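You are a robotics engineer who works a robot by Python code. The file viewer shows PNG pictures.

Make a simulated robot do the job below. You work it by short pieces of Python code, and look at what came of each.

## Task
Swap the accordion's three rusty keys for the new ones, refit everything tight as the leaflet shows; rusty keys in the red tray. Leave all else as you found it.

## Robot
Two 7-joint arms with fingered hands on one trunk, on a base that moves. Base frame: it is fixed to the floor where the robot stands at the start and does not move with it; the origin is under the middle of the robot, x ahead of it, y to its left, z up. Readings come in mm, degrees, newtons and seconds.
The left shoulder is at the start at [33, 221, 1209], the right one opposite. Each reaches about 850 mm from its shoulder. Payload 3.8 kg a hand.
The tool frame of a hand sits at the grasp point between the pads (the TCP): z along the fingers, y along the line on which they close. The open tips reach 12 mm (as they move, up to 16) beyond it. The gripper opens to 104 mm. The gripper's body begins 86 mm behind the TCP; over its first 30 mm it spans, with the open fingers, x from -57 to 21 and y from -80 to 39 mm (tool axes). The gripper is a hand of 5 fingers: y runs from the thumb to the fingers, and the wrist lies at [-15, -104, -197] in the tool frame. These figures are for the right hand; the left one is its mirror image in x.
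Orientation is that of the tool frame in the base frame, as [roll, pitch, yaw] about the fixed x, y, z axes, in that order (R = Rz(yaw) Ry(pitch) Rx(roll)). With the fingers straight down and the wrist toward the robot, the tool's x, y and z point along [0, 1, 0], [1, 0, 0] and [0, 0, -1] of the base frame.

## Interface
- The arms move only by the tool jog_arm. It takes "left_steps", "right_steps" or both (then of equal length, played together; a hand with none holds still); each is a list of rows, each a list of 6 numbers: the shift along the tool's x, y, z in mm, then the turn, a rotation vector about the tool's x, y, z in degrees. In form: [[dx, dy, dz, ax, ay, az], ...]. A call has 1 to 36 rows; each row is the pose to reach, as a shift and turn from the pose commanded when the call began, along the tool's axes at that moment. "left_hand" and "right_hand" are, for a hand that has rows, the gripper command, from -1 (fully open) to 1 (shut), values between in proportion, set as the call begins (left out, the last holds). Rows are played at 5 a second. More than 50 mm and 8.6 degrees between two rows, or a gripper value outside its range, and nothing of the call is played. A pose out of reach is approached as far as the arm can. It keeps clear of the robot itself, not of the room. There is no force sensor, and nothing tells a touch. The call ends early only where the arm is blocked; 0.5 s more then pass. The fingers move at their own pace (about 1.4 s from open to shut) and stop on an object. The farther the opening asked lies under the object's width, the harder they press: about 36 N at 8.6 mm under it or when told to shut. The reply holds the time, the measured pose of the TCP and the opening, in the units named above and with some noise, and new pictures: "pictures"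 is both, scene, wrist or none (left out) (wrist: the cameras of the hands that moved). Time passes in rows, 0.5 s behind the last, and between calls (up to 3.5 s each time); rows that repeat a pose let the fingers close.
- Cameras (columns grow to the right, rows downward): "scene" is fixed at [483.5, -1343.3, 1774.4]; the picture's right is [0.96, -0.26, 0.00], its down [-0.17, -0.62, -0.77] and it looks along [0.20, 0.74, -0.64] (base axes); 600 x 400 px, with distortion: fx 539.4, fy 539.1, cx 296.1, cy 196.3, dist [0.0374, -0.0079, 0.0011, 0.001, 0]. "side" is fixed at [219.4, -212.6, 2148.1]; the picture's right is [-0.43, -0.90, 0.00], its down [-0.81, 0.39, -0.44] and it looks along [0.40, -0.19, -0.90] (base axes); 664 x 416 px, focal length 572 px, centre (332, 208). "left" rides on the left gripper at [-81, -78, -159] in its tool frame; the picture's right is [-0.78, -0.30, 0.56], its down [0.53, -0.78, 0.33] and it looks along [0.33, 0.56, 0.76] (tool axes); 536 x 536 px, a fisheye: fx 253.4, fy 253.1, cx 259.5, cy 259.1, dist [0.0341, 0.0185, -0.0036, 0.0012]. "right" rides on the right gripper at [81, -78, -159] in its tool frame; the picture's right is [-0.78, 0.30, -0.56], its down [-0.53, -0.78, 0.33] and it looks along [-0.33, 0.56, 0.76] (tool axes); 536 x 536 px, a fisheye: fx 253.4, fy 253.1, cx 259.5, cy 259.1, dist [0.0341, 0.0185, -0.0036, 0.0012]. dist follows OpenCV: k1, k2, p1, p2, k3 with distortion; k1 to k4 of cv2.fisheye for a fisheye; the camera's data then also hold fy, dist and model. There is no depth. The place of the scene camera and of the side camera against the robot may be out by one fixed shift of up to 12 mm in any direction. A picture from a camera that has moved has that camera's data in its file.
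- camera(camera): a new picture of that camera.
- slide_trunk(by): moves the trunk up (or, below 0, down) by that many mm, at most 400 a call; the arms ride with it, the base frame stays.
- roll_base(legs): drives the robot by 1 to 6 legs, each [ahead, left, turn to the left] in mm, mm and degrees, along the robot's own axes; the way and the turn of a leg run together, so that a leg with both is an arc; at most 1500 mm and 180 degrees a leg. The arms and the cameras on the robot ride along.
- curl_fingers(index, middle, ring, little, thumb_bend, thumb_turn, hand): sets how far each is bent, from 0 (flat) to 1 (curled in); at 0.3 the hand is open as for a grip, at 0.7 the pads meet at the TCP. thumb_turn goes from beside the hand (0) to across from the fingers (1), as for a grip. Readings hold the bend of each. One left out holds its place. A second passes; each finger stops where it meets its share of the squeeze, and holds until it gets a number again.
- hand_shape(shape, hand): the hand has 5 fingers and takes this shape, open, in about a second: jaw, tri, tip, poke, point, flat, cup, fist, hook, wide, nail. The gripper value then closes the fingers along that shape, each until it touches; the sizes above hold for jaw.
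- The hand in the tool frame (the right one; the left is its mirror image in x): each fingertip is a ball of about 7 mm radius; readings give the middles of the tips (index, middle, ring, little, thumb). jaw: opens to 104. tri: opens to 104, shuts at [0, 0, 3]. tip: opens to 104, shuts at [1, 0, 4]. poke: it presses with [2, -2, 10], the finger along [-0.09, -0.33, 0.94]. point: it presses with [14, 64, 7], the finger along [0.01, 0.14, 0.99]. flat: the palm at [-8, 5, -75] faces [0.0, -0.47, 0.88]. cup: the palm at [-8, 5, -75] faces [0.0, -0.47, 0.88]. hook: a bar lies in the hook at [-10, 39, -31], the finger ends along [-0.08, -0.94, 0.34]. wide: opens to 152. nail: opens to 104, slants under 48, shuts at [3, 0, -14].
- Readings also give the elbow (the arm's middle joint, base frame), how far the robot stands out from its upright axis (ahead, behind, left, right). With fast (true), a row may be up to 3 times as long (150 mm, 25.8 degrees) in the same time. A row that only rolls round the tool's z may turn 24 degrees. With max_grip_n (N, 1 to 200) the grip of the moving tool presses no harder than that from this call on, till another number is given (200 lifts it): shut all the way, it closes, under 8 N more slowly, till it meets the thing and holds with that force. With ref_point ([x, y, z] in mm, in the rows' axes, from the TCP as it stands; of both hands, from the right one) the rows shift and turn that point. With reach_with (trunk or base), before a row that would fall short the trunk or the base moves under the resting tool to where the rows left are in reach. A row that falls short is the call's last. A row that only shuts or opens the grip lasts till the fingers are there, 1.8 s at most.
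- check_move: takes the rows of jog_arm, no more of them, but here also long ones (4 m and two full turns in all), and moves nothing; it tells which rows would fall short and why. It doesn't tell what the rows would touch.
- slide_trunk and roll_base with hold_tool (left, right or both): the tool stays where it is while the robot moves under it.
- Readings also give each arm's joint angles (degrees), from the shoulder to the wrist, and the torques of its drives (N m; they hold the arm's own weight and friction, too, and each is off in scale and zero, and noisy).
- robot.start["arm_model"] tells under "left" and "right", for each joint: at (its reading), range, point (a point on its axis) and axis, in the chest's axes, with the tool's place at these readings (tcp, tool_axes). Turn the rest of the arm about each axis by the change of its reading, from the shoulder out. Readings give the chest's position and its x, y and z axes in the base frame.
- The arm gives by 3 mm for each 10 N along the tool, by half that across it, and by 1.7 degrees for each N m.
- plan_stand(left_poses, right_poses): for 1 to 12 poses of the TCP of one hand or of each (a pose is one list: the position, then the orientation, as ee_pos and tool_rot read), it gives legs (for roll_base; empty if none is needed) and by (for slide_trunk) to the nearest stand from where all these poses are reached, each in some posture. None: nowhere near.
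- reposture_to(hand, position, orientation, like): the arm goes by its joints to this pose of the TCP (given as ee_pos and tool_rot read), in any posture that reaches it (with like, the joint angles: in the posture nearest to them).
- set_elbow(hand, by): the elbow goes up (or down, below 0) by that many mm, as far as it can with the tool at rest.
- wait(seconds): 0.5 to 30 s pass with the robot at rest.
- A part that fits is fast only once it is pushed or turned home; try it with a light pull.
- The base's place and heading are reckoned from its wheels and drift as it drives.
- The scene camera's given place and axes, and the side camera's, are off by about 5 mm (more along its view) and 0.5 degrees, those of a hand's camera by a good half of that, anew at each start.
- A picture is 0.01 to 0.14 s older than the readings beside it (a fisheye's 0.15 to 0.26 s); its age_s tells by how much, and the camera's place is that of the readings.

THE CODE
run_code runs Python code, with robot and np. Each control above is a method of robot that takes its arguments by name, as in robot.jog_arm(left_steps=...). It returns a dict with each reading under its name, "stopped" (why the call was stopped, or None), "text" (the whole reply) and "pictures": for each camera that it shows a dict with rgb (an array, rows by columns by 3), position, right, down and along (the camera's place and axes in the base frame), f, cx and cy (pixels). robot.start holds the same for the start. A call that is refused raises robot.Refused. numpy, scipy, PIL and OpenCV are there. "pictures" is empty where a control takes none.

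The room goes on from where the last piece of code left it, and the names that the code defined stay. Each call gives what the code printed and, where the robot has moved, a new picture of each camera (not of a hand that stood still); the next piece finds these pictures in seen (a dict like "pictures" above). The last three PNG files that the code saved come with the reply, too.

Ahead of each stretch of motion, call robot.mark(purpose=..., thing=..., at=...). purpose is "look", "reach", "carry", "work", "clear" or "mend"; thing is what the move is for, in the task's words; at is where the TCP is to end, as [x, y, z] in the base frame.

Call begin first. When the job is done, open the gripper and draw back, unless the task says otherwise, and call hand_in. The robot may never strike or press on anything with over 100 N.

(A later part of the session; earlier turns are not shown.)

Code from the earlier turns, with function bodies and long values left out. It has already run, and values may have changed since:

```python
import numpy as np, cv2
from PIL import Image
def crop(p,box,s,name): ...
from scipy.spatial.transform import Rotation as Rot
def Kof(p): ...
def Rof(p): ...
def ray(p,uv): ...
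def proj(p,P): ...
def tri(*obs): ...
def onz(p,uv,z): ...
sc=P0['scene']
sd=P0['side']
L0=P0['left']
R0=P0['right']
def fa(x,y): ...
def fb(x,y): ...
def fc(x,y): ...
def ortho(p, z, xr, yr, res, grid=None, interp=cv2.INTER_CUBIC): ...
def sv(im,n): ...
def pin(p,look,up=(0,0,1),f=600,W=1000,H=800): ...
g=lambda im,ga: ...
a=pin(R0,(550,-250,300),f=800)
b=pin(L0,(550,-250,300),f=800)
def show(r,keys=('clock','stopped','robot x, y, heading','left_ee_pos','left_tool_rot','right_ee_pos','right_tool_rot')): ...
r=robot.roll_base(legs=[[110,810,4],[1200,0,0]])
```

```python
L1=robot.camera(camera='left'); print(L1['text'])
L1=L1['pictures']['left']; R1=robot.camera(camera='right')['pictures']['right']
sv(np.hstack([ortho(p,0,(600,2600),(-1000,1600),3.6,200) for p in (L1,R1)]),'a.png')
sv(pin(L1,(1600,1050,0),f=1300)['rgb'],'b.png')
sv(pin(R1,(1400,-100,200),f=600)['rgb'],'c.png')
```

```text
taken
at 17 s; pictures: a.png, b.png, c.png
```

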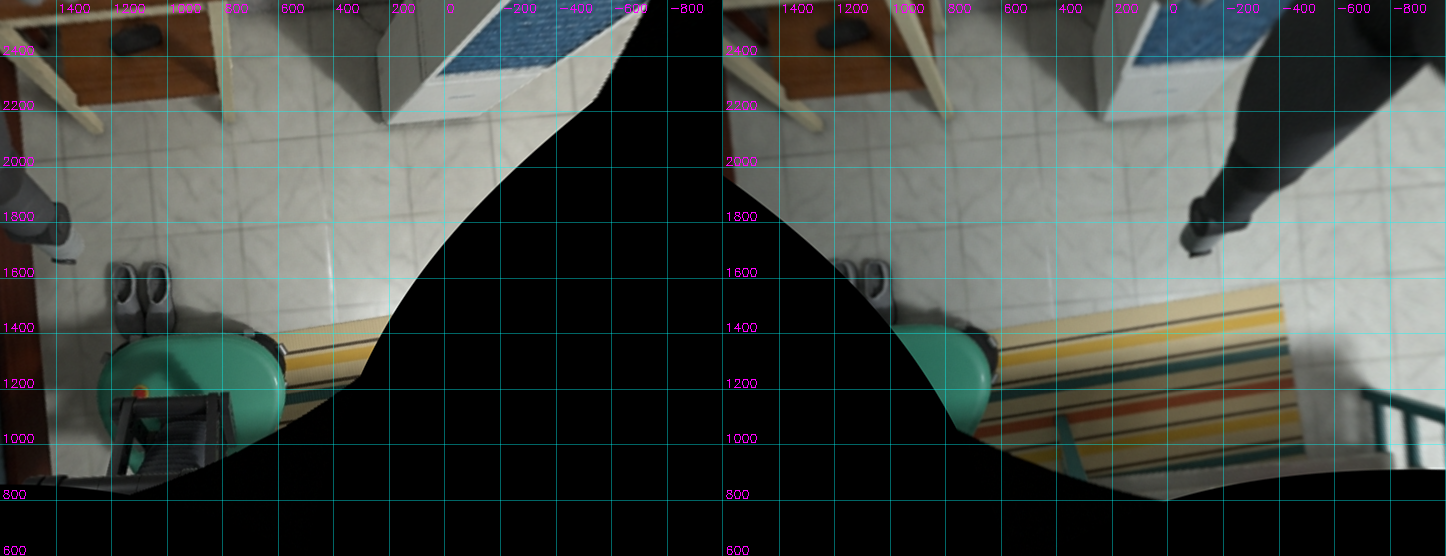

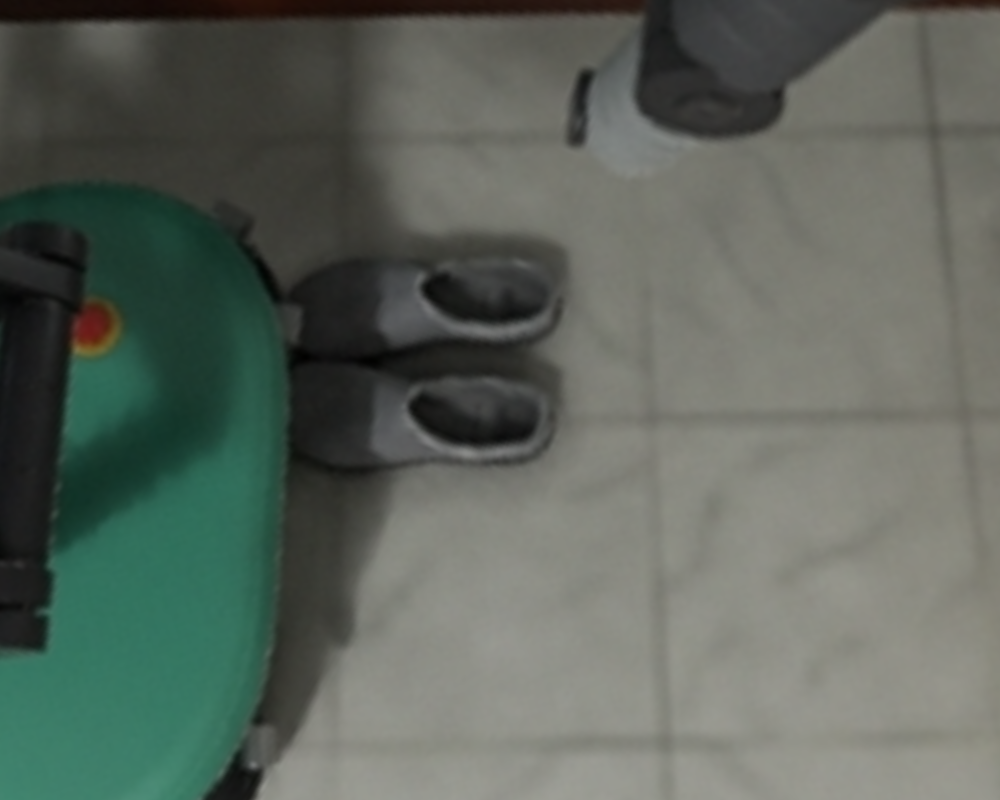

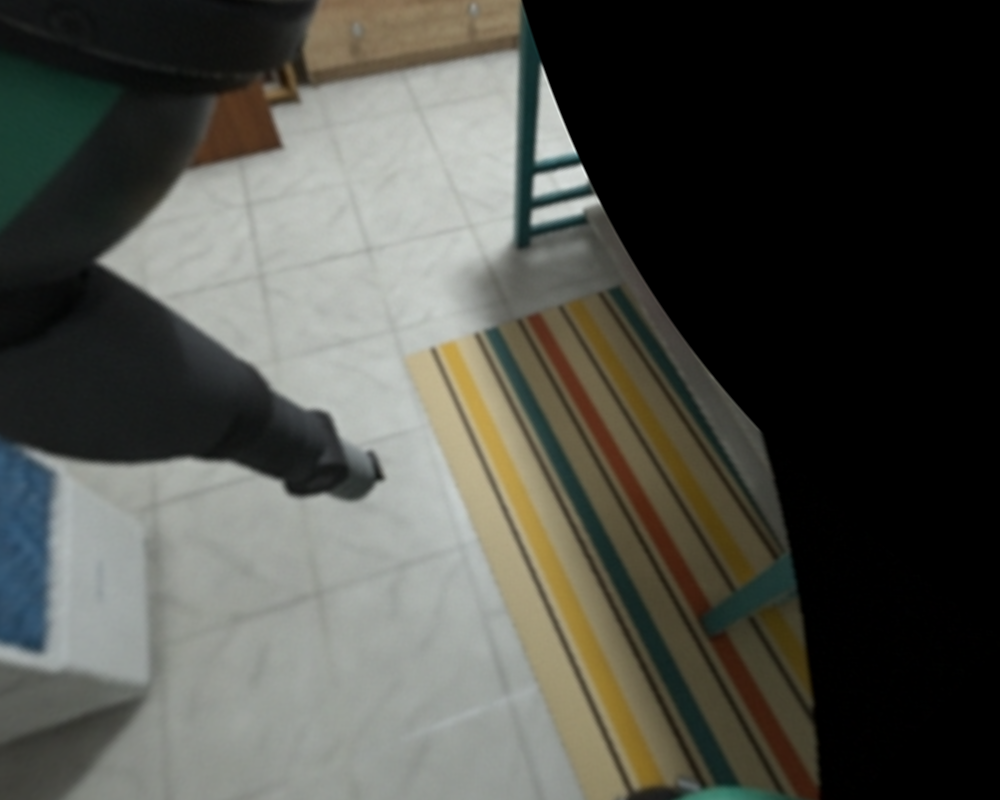

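```python
print(tri((sc,(89.5,285)),(L0,(372,468))))
ims=[]
for z in (60,230):
    ims.append(np.hstack([g(ortho(p,z,(-450,400),(-420,420),1.8,100),.6) for p in (sc,L0,R0)]))
sv(np.vstack(ims),'a.png')
sv(np.hstack([g(ortho(p,0,(900,1800),(200,1400),1.7,100),.7) for p in (L1,R1)]),'b.png')
for pose in ([1350,-400,1100,180,0,-90],[1400,-200,1100,180,0,0],[1450,0,1100,180,0,0]):
    r=robot.plan_stand(left_poses=[pose]);print(r['text'])
```

```text
(array([ 89.2, 132.5, 257.7]), array([13.5, 13.5]))
legs: [[375.0, -1200.0, 0.0]]
by: 100.0
legs: [[300.0, -825.0, 0.0]]
by: 100.0
legs: [[375.0, -675.0, 0.0]]
by: 0.0
at 17 s; pictures: scene, side, a.png, b.png
```

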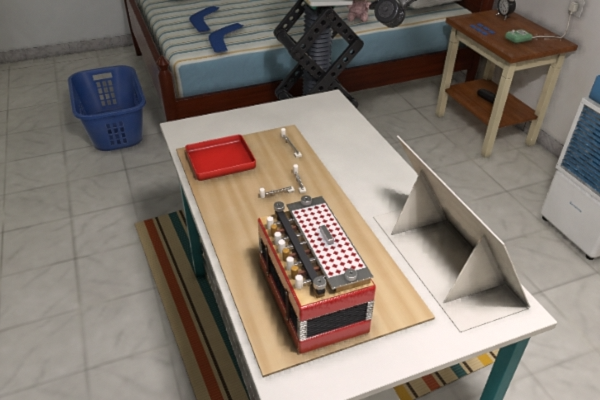

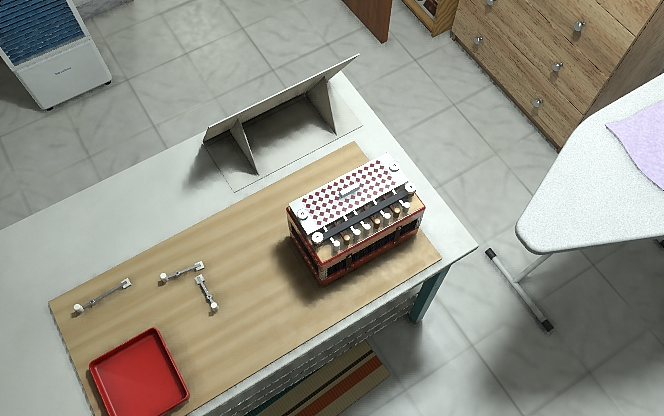

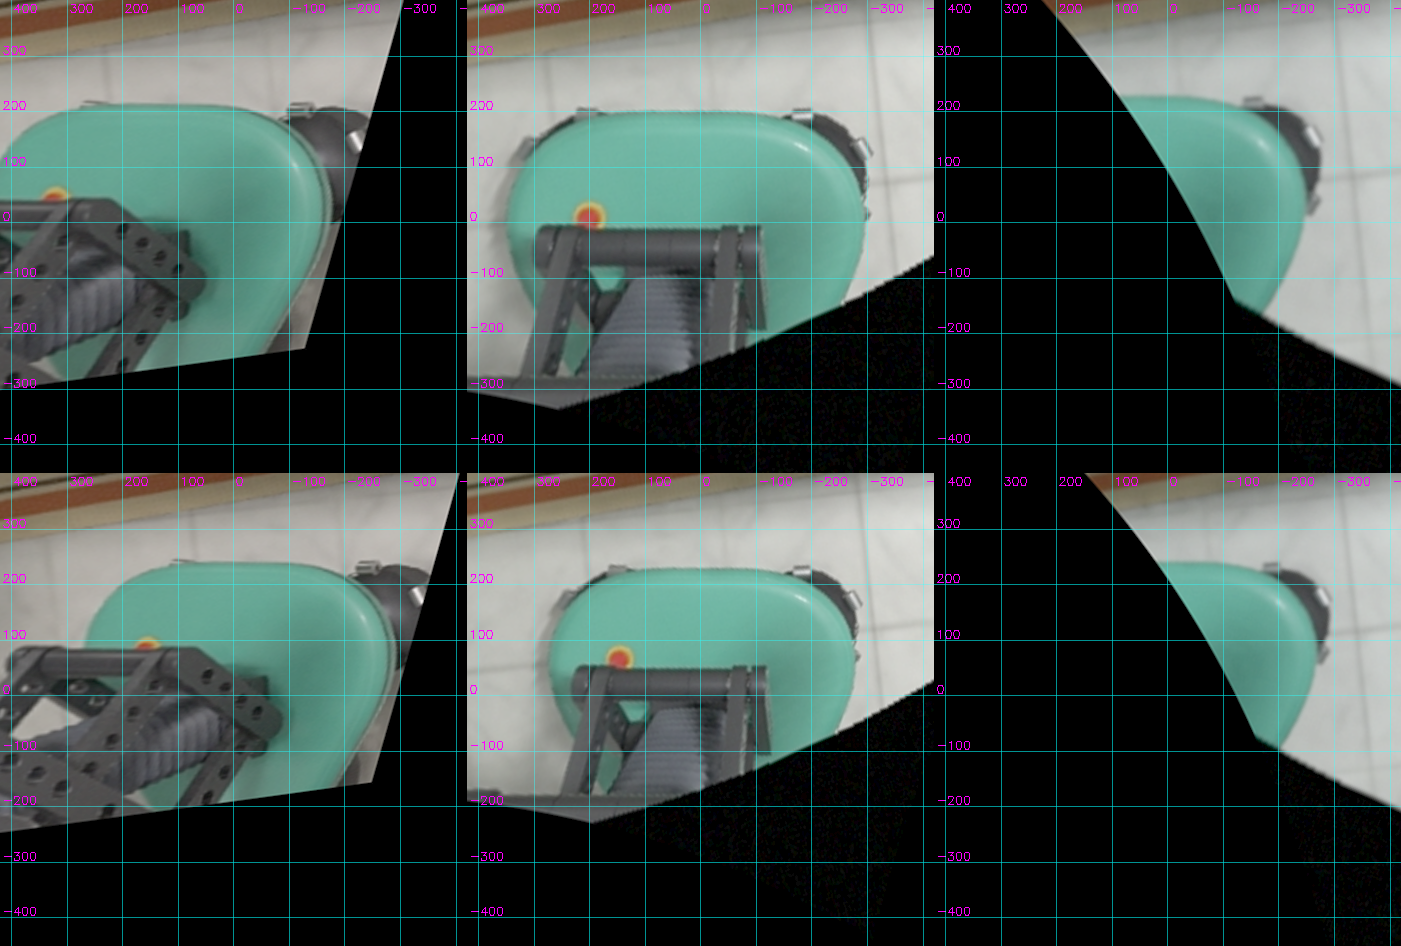

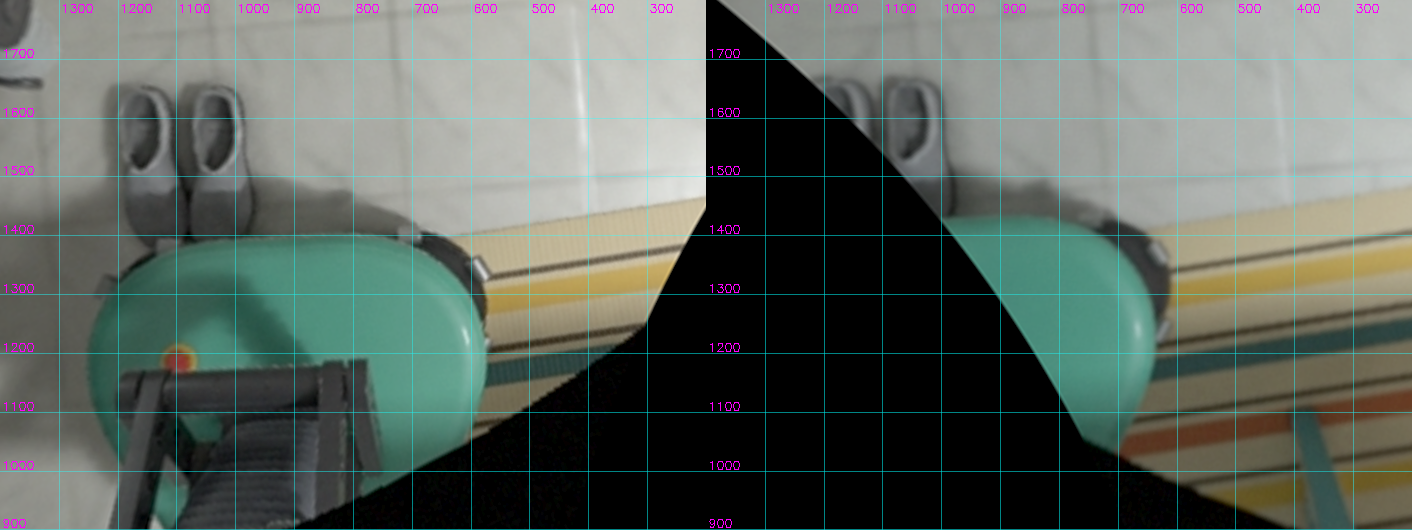

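```python
def legs_from(p0,wps):
    out=[];x,y,h=p0
    for X,Y,H in wps:
        th=np.radians(H-h);c,s=np.cos(np.radians(h)),np.sin(np.radians(h))
        d=np.array([c*(X-x)+s*(Y-y),-s*(X-x)+c*(Y-y)])
        if abs(th)>1e-6:
            V=np.array([[np.sin(th),-(1-np.cos(th))],[1-np.cos(th),np.sin(th)]])/th; d=np.linalg.solve(V,d)
        out.append([round(float(d[0]),1),round(float(d[1]),1),round(float(H-h),2)]);x,y,h=X,Y,H
    return out
print('cooler top',tri((L1,(452,67)),(R1,(314,176))), tri((L1,(452,206)),(R1,(211,277))))
lg=legs_from([1211.6,880.1,3.3],[(1138,850,3.3),(1152,698,3.3),(1480,541,3.3),(1620,330,-45)])
print(lg)
robot.mark(purpose='look',thing='leaflet',at=[1290,-480,1081])
r=robot.roll_base(legs=lg); show(r); print(r['text'][-300:])
```

```text
cooler top (array([1975.5,  392.3,  969.5]), array([29.7, 29.7])) (array([2075.7,  284.5,  194.9]), array([7.9, 7.9]))
[[-75.2, -25.8, 0.0], [5.2, -152.6, 0.0], [318.4, -175.6, 0.0], [212.2, -151.8, -48.3]]
clock 22.3
stopped stopped in leg 3: the robot was blocked (the scanner: something stands in the base's way); the commanded pose is now the measured one
robot x, y, heading [1163.6, 689.1, 3.5]
left_ee_pos [1654.0, 620.1, 1090.1]
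left_tool_rot [180.0, 0.0, 93.4]
right_ee_pos [1588.2, 244.1, 1096.0]
right_tool_rot [180.0, 0.0, 93.4]
ds out: [558.0, 367.0, 357.0, 530.0]
chest position: [1160.1, 685.7, 1216.4]
chest axes: [[0.995, 0.0592, -0.0801], [-0.0594, 0.9982, 0.0002], [0.08, 0.0046, 0.9968]]
stopped in leg 3: the robot was blocked (the scanner: something stands in the base's way); the commanded pose is now the measured one
at 22 s; pictures: scene, right, left, side
```

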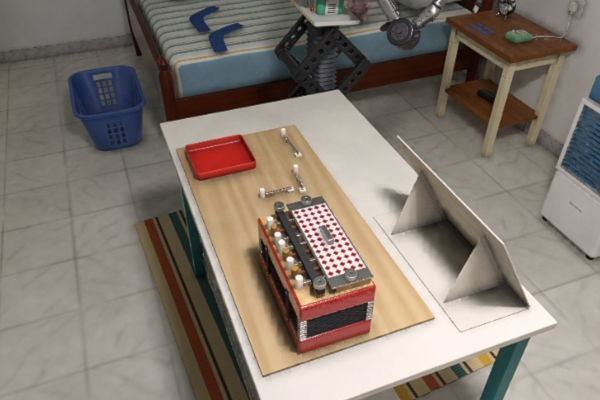

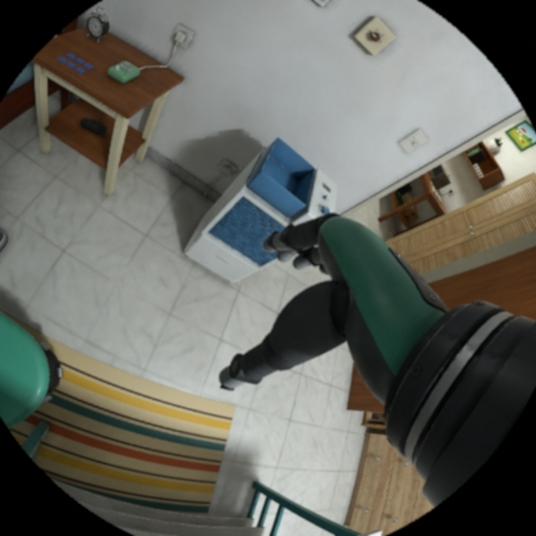

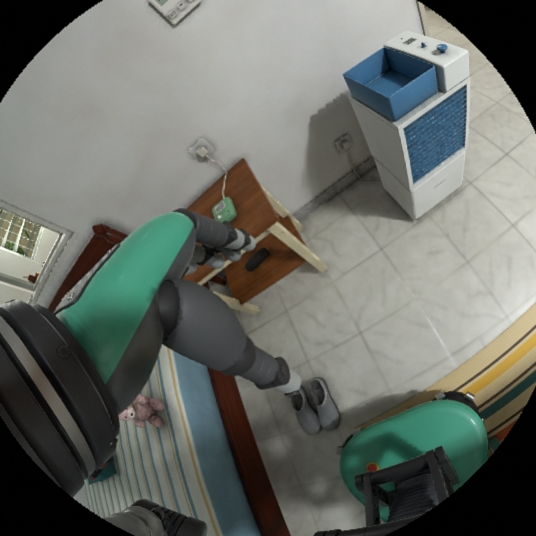

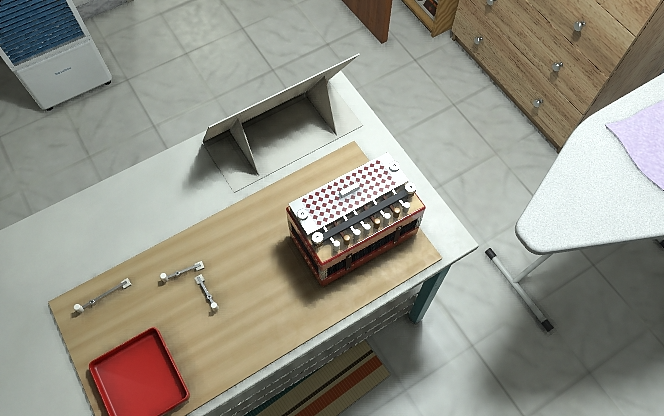

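```python
L2=robot.camera(camera='left')['pictures']['left']; R2=robot.camera(camera='right')['pictures']['right']
sv(np.vstack([np.hstack([g(ortho(p,0,(800,1800),(100,1400),1.9,100),.7) for p in pp]) for pp in((L1,R1),(L2,R2))]),'a.png')
sv(g(pin(R2,(1100,390,100),f=1000)['rgb'],.7),'b.png')
crop(seen['scene'],(240,0,440,140),5,'c.png')
print(r['text'])
```

```text
clock: 22.3
left_ee_pos: [1654.0, 620.1, 1090.1]
left_tool_rot: [180.0, 0.0, 93.4]
left_finger_gap: 103.9
left_shape: jaw
left_bend: [0.3, 0.3, 0.3, 0.3, 0.3, 0.97]
left_fingertips: [[-6.2, 58.1, 2.6], [11.1, 59.4, 4.5], [28.4, 60.2, 0.0], [43.0, 56.1, -18.1], [0.3, -58.7, 1.6]]
left_joint angles: [59.9, -10.9, -44.2, 94.9, 5.7, -115.4, 47.4]
left_joint torques: [10.63, -5.07, 2.51, 3.76, -0.39, 0.48, -0.2]
left_elbow: [1437.3, 848.4, 1062.0]
right_ee_pos: [1588.2, 244.1, 1096.0]
right_tool_rot: [180.0, 0.0, 93.4]
right_finger_gap: 103.7
right_shape: jaw
right_bend: [0.3, 0.3, 0.3, 0.3, 0.3, 0.97]
right_fingertips: [[5.2, 58.1, 3.3], [-11.1, 59.1, 3.8], [-28.0, 58.7, -0.4], [-42.6, 57.0, -19.0], [-0.3, -59.3, 1.7]]
right_joint angles: [11.4, 49.8, 37.9, 117.2, 59.4, -105.3, -0.2]
right_joint torques: [6.45, 10.2, 3.9, 2.15, 0.1, 0.81, -0.08]
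right_elbow: [1272.0, 234.4, 1039.7]
trunk travel left (down, up): [-283.0, 173.0]
robot x, y, heading: [1163.6, 689.1, 3.5]
stands out: [558.0, 367.0, 357.0, 530.0]
chest position: [1160.1, 685.7, 1216.4]
chest axes: [[0.995, 0.0592, -0.0801], [-0.0594, 0.9982, 0.0002], [0.08, 0.0046, 0.9968]]
stopped in leg 3: the robot was blocked (the scanner: something stands in the base's way); the commanded pose is now the measured one
at 22 s; pictures: a.png, b.png, c.png
```

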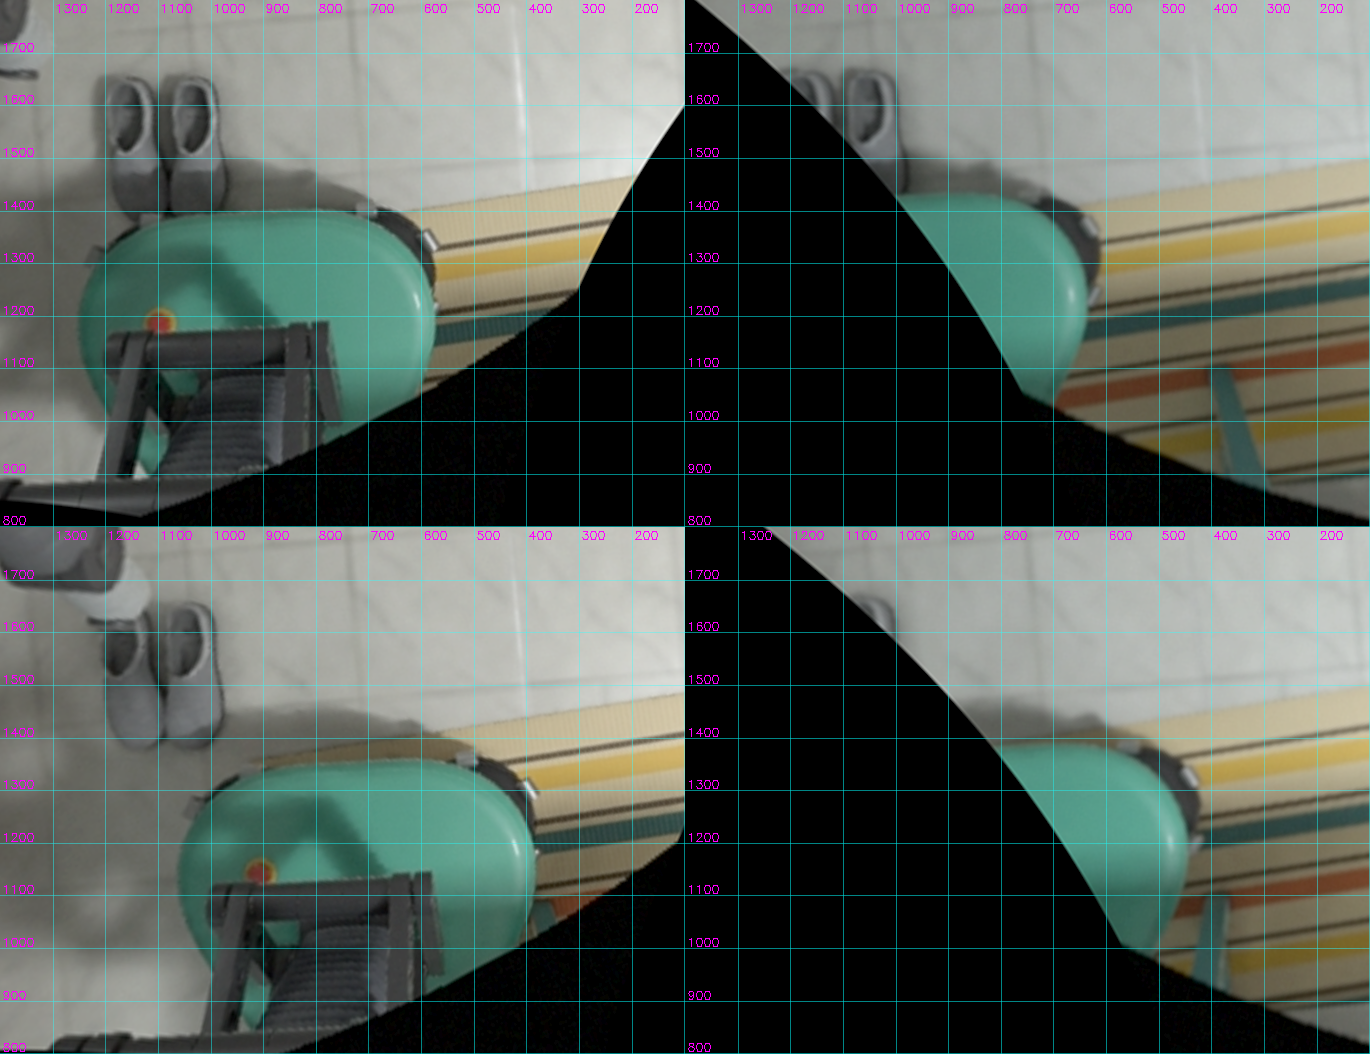

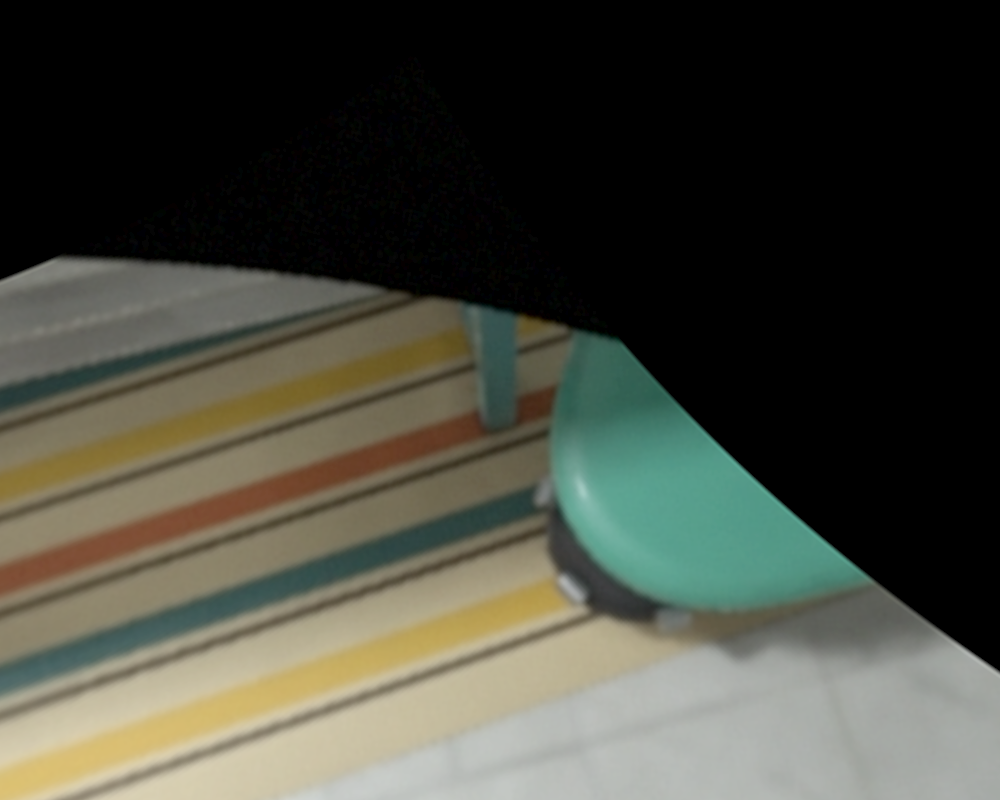

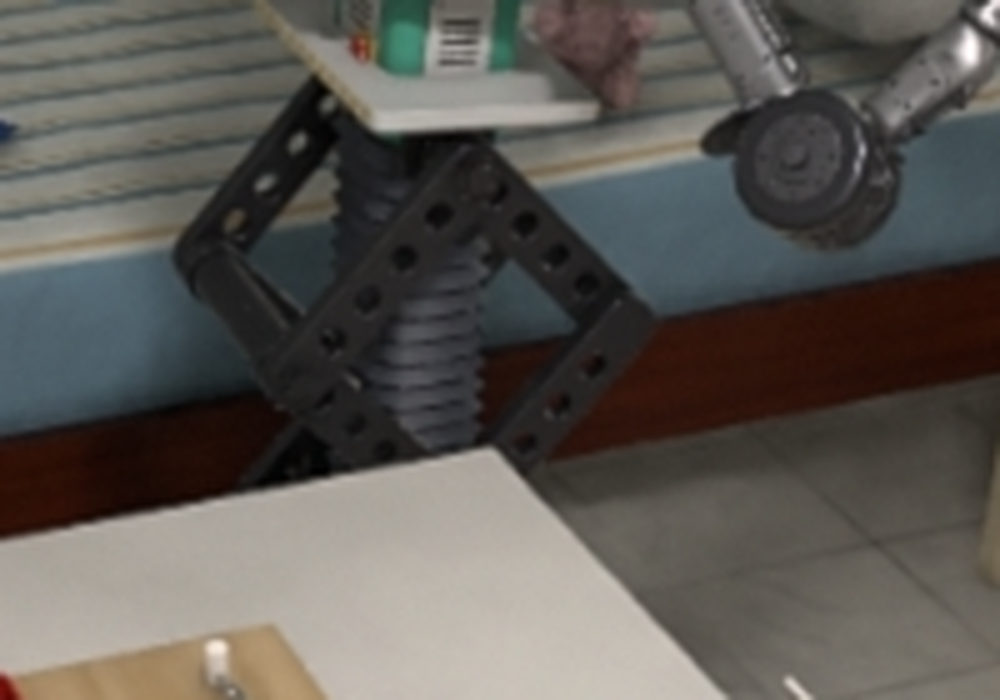

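```python
robot.mark(purpose='look',thing='leaflet',at=[1290,-480,1081])
lg=legs_from(r['robot x, y, heading'],[(1330,657,3.5),(1510,570,3.5),(1630,330,-50)])
print(lg)
r=robot.roll_base(legs=lg); show(r); print(r['text'][-400:])
```

```text
[[164.1, -42.2, 0.0], [174.4, -97.8, 0.0], [212.6, -179.6, -53.5]]
clock 29.0
stopped None
robot x, y, heading [1631.5, 328.6, -50.6]
left_ee_pos [1860.2, -107.2, 1085.0]
left_tool_rot [180.0, 0.0, 39.3]
right_ee_pos [1516.7, -274.9, 1090.6]
right_tool_rot [179.9, 0.0, 39.3]
.8, 37.9, 117.2, 59.4, -105.3, -0.2]
right_joint torques: [6.31, 10.83, 4.22, 2.01, 0.02, 0.77, -0.05]
right_elbow: [1324.3, -20.2, 1039.3]
trunk travel left (down, up): [-283.0, 173.0]
robot x, y, heading: [1631.5, 328.6, -50.6]
stands out: [558.0, 372.0, 334.0, 530.0]
chest position: [1625.2, 330.5, 1211.1]
chest axes: [[0.6313, -0.7714, -0.0802], [0.7739, 0.6334, 0.0], [0.0508, -0.062, 0.9968]]
at 29 s; pictures: scene, right, left, side
```

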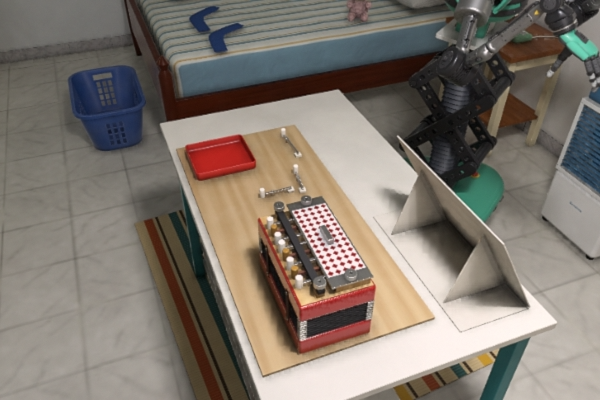

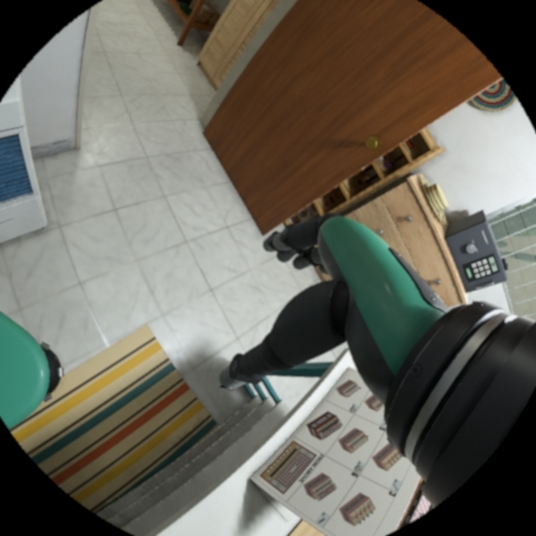

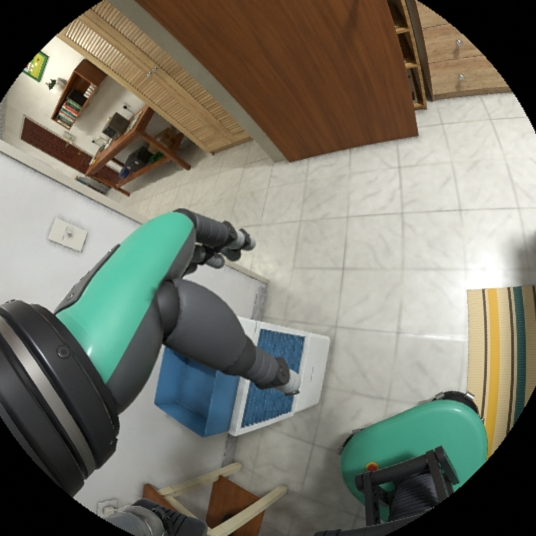

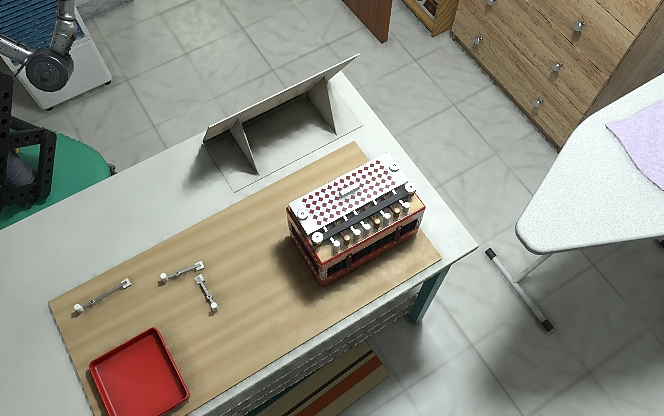

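```python
R3=seen['right']; L3=seen['left']
TL=np.array([1050,-272,1005.]); TR=np.array([1088,-708,1005.]); BL=np.array([1186,-260,752.]); BR=np.array([1224,-696,752.])
def leaf(p,s=3,dx=0,dy=0):
    # as read from the far side: picture's left = -y
    W,H=int(480*s),int(330*s)
    U,V=np.meshgrid((np.arange(W)/s-20)/438,(np.arange(H)/s-20)/288)
    P=TR+U[...,None]*(TL-TR)+V[...,None]*(BL-TL)+np.array([dx,dy,0])
    uv=proj(p,P.reshape(-1,3)).reshape(H,W,2).astype(np.float32)
    return cv2.remap(np.asarray(p['rgb']).astype(np.uint8),uv[...,0],uv[...,1],cv2.INTER_LANCZOS4)
sv(leaf(R3),'a.png')
def movedcam(p,x,y,h,dz=0):
    Rz=Rot.from_euler('z',h,degrees=True).as_matrix(); q=dict(p)
    q['position']=Rz@p['position']+[x,y,dz]
    for k in('right','down','along'): q[k]=Rz@p[k]
    return q
for c in [(1740,-330,-150,0),(1740,-400,-160,-60),(1750,-440,-170,-80),(1760,-380,-160,-80),(1740,-300,-150,-80),(1760,-480,-175,-80)]:
    q=movedcam(L0,*c); print(c,q['position'],proj(q,[TL,TR,BR,BL]).round().tolist())
```

```text
(1740, -330, -150, 0) [1302.8 -378.7 1238.9] [[479.0, 112.0], [196.0, 203.0], [269.0, 307.0], [480.0, 284.0]]
(1740, -400, -160, -60) [1301.  -372.1 1178.9] [[430.0, 71.0], [147.0, 224.0], [244.0, 329.0], [470.0, 265.0]]
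(1750, -440, -170, -80) [1322.5 -336.3 1158.9] [[346.0, 70.0], [111.0, 256.0], [221.0, 350.0], [430.0, 251.0]]
(1760, -380, -160, -80) [1321.  -352.1 1158.9] [[402.0, 52.0], [133.0, 213.0], [231.0, 320.0], [456.0, 252.0]]
(1740, -300, -150, -80) [1302.8 -348.7 1158.9] [[452.0, 55.0], [151.0, 185.0], [237.0, 300.0], [472.0, 272.0]]
(1760, -480, -175, -80) [1343.2 -339.4 1158.9] [[321.0, 72.0], [106.0, 267.0], [219.0, 355.0], [417.0, 240.0]]
at 29 s; pictures: a.png
```

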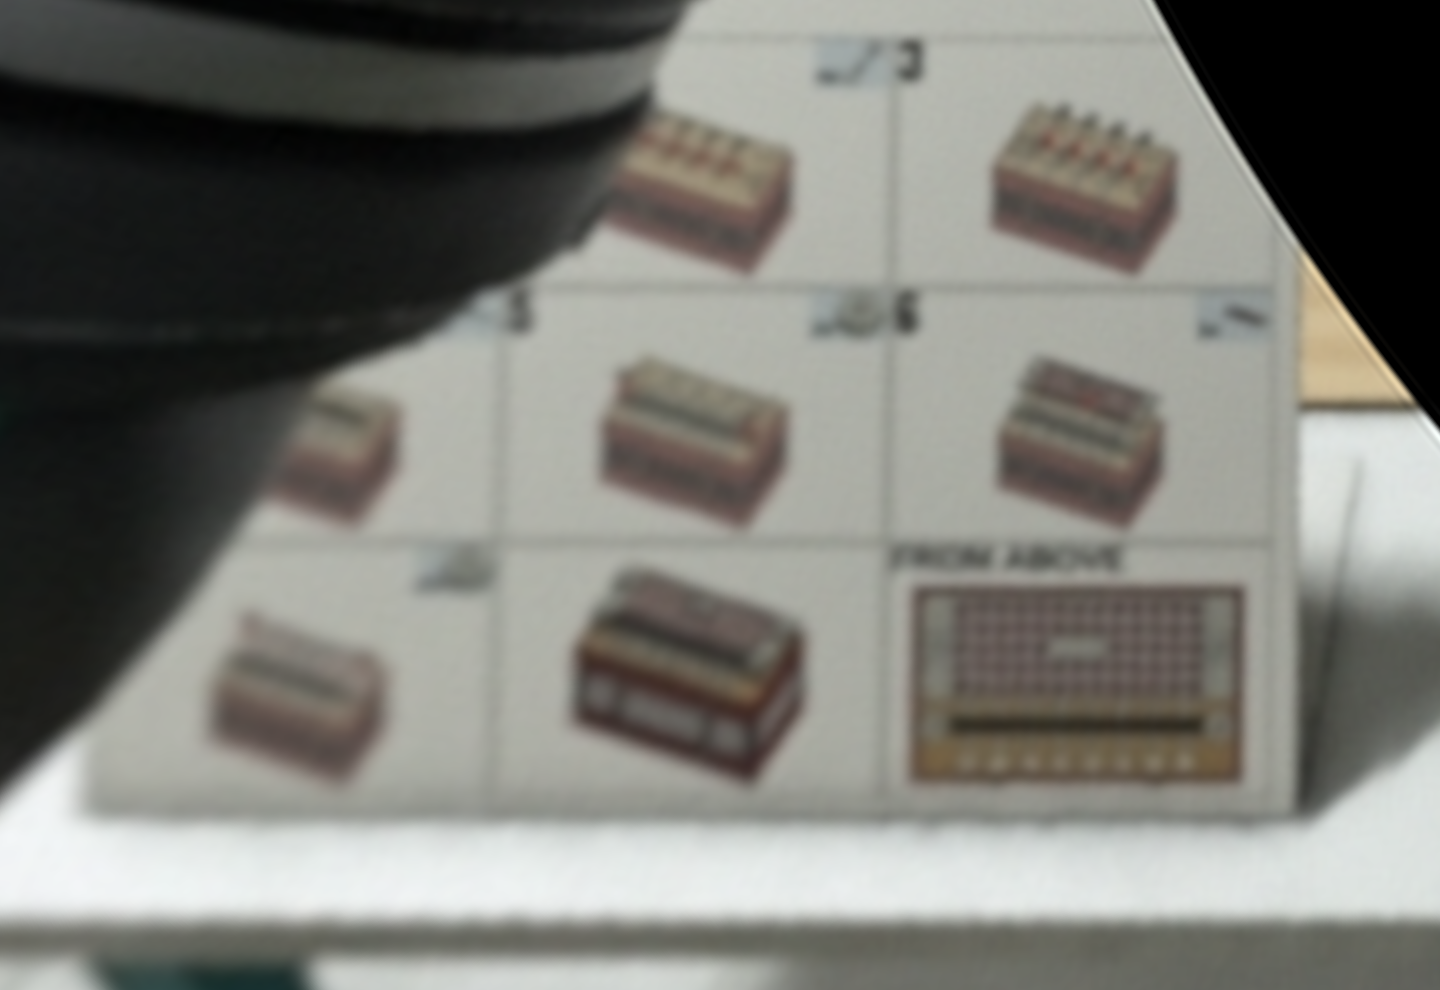

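```python
mask=np.zeros((536,536),np.uint8); cv2.circle(mask,(260,259),312,1,-1)
cv2.fillPoly(mask,[np.array([(0,300),(60,305),(120,240),(180,208),(255,228),(255,255),(205,285),(250,340),(302,378),(300,398),(240,375),(165,345),(120,420),(110,470),(0,470)])],0)
mask=cv2.erode(np.pad(mask,1),np.ones((15,15),np.uint8))[1:-1,1:-1]
U,V=np.meshgrid(np.linspace(0,1,13),np.linspace(0,1,9)); PP=(TR+U[...,None]*(TL-TR)+V[...,None]*(BL-TL)+[0,10,0]).reshape(-1,3)
res=[]
for x in range(1640,1800,20):
 for y in range(-560,0,30):
  for h in range(-180,-100,5):
   for dz in (0,-60,-120):
    q=movedcam(L0,x,y,h,dz); uv=proj(q,PP)
    if (uv<0).any() or (uv>535).any(): continue
    if not mask[uv[:,1].astype(int),uv[:,0].astype(int)].all(): continue
    w=uv.reshape(9,13,2); a=np.abs(np.cross(w[1:,:-1]-w[:-1,:-1],w[:-1,1:]-w[:-1,:-1]))
    res.append((np.exp(np.log(a[:6]).mean())**.5/36,x,y,h,dz))
res.sort(reverse=True)
for dz in (0,-60,-120): print([np.round(t,2).tolist() for t in res if t[4]==dz][:4])
best=[t for t in res if t[4]==0][0]
```

```text
[[0.55, 1680.0, -80.0, -125.0, 0.0], [0.55, 1760.0, -170.0, -135.0, 0.0], [0.55, 1700.0, -80.0, -125.0, 0.0], [0.55, 1660.0, -80.0, -125.0, 0.0]]
[[0.56, 1720.0, -20.0, -125.0, -60.0], [0.54, 1780.0, -50.0, -130.0, -60.0], [0.51, 1780.0, -20.0, -130.0, -60.0]]
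[]
at 29 s; pictures: none, as the robot has not moved
```

```python
robot.mark(purpose='look',thing='leaflet',at=[1326,-422,1081])
lg=legs_from(r['robot x, y, heading'],[(1680,-80,-125)]);print(lg)
r=robot.roll_base(legs=lg); show(r)
def snap(cam,n=6):
    ps=[robot.camera(camera=cam)['pictures'][cam] for _ in range(n)]
    q=dict(ps[-1]); q['rgb']=np.clip(np.mean([np.asarray(p['rgb'],float) for p in ps],0)+.5,0,255).astype(np.uint8)
    q['rgbf']=np.mean([np.asarray(p['rgb'],np.float32) for p in ps],0)
    q['position']=np.mean([p['position'] for p in ps],0)
    M=np.mean([Rof(p) for p in ps],0);u,_,vt=np.linalg.svd(M);M=u@vt
    q['right'],q['down'],q['along']=M
    return q
L4=snap('left'); R4=snap('right')
sv(leaf(L4,3,0,0),'a.png')
```

```text
[[440.5, 35.2, -74.4]]
clock 32.9
stopped None
robot x, y, heading [1680.7, -85.3, -123.3]
left_ee_pos [1336.6, -433.6, 1086.4]
left_tool_rot [-179.9, 0.0, -33.5]
right_ee_pos [1073.5, -155.1, 1093.4]
right_tool_rot [-180.0, 0.1, -33.5]
at 33 s; pictures: scene, right, left, side, a.png
```

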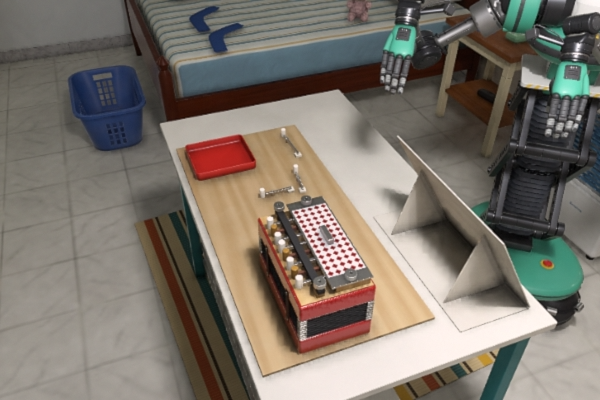

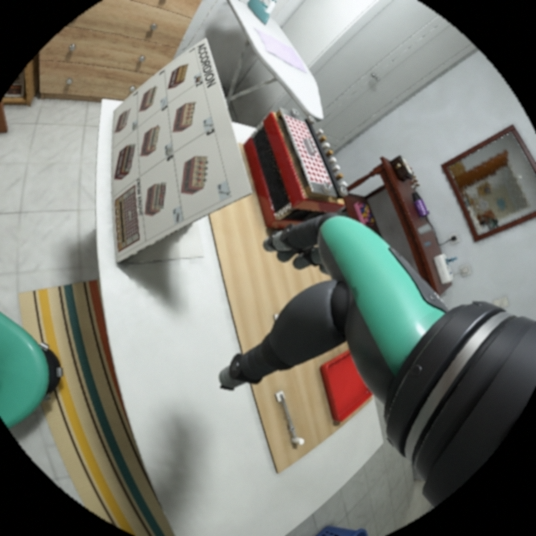

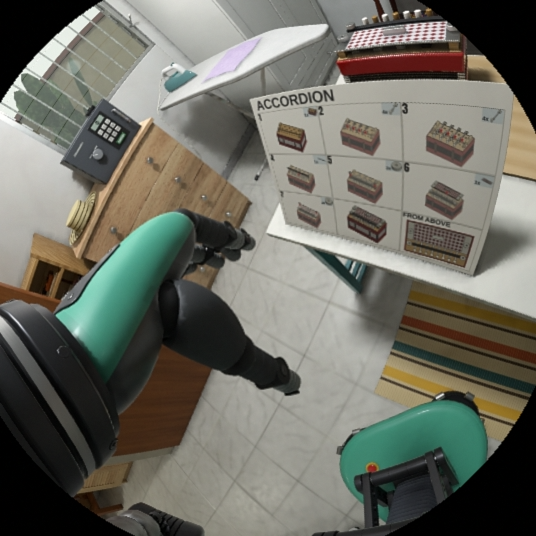

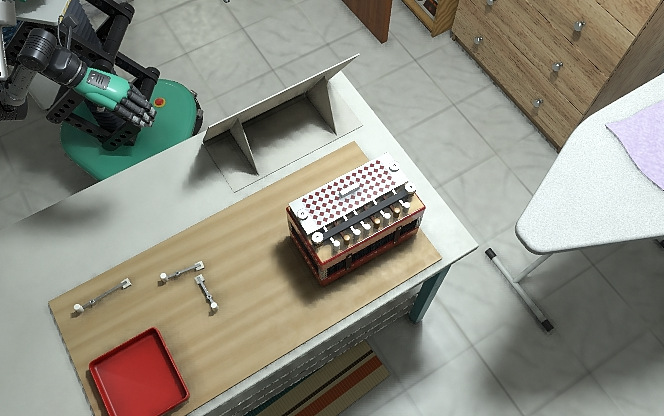

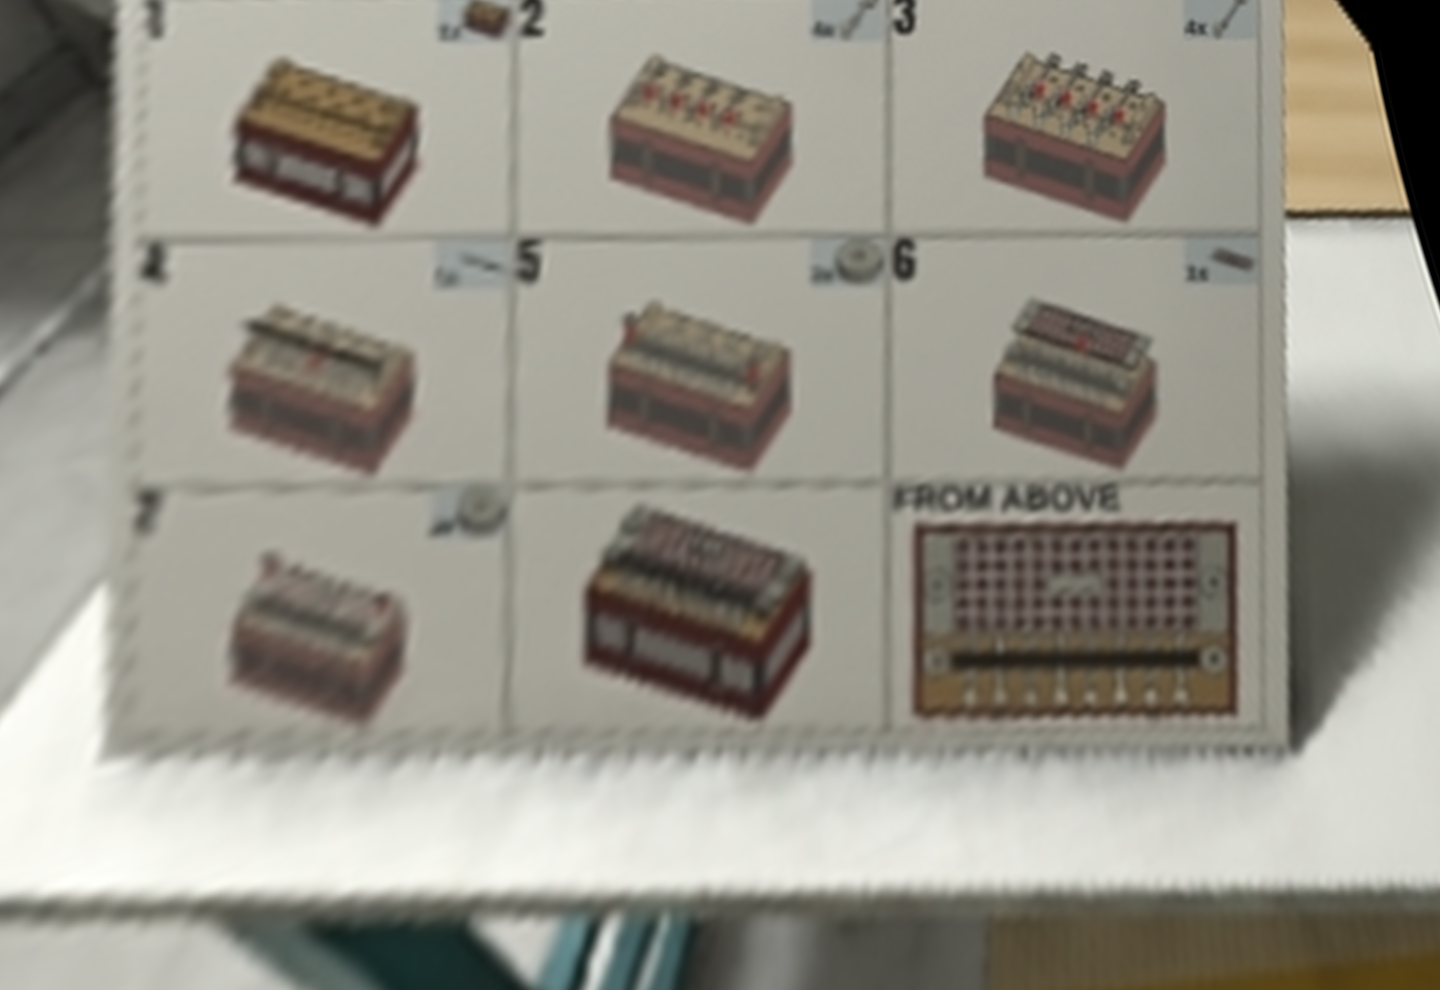

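```python
def sharp(im,s=3,a=.8): 
    im=im.astype(np.float32); return np.clip(im+a*(im-cv2.GaussianBlur(im,(0,0),s)),0,255).astype(np.uint8)
crop(L4,(315,95,510,175),8,'a.png')
sv(sharp(pin(L4,L4['position']+ray(L4,(405,35))[1]*500,f=2300,W=1400,H=800)['rgb'],4),'b.png')
sv(sharp(pin(R4,R4['position']+ray(R4,(300,165))[1]*500,f=2000,W=1200,H=900)['rgb'],8),'c.png')
```

```text
at 33 s; pictures: a.png, b.png, c.png
```

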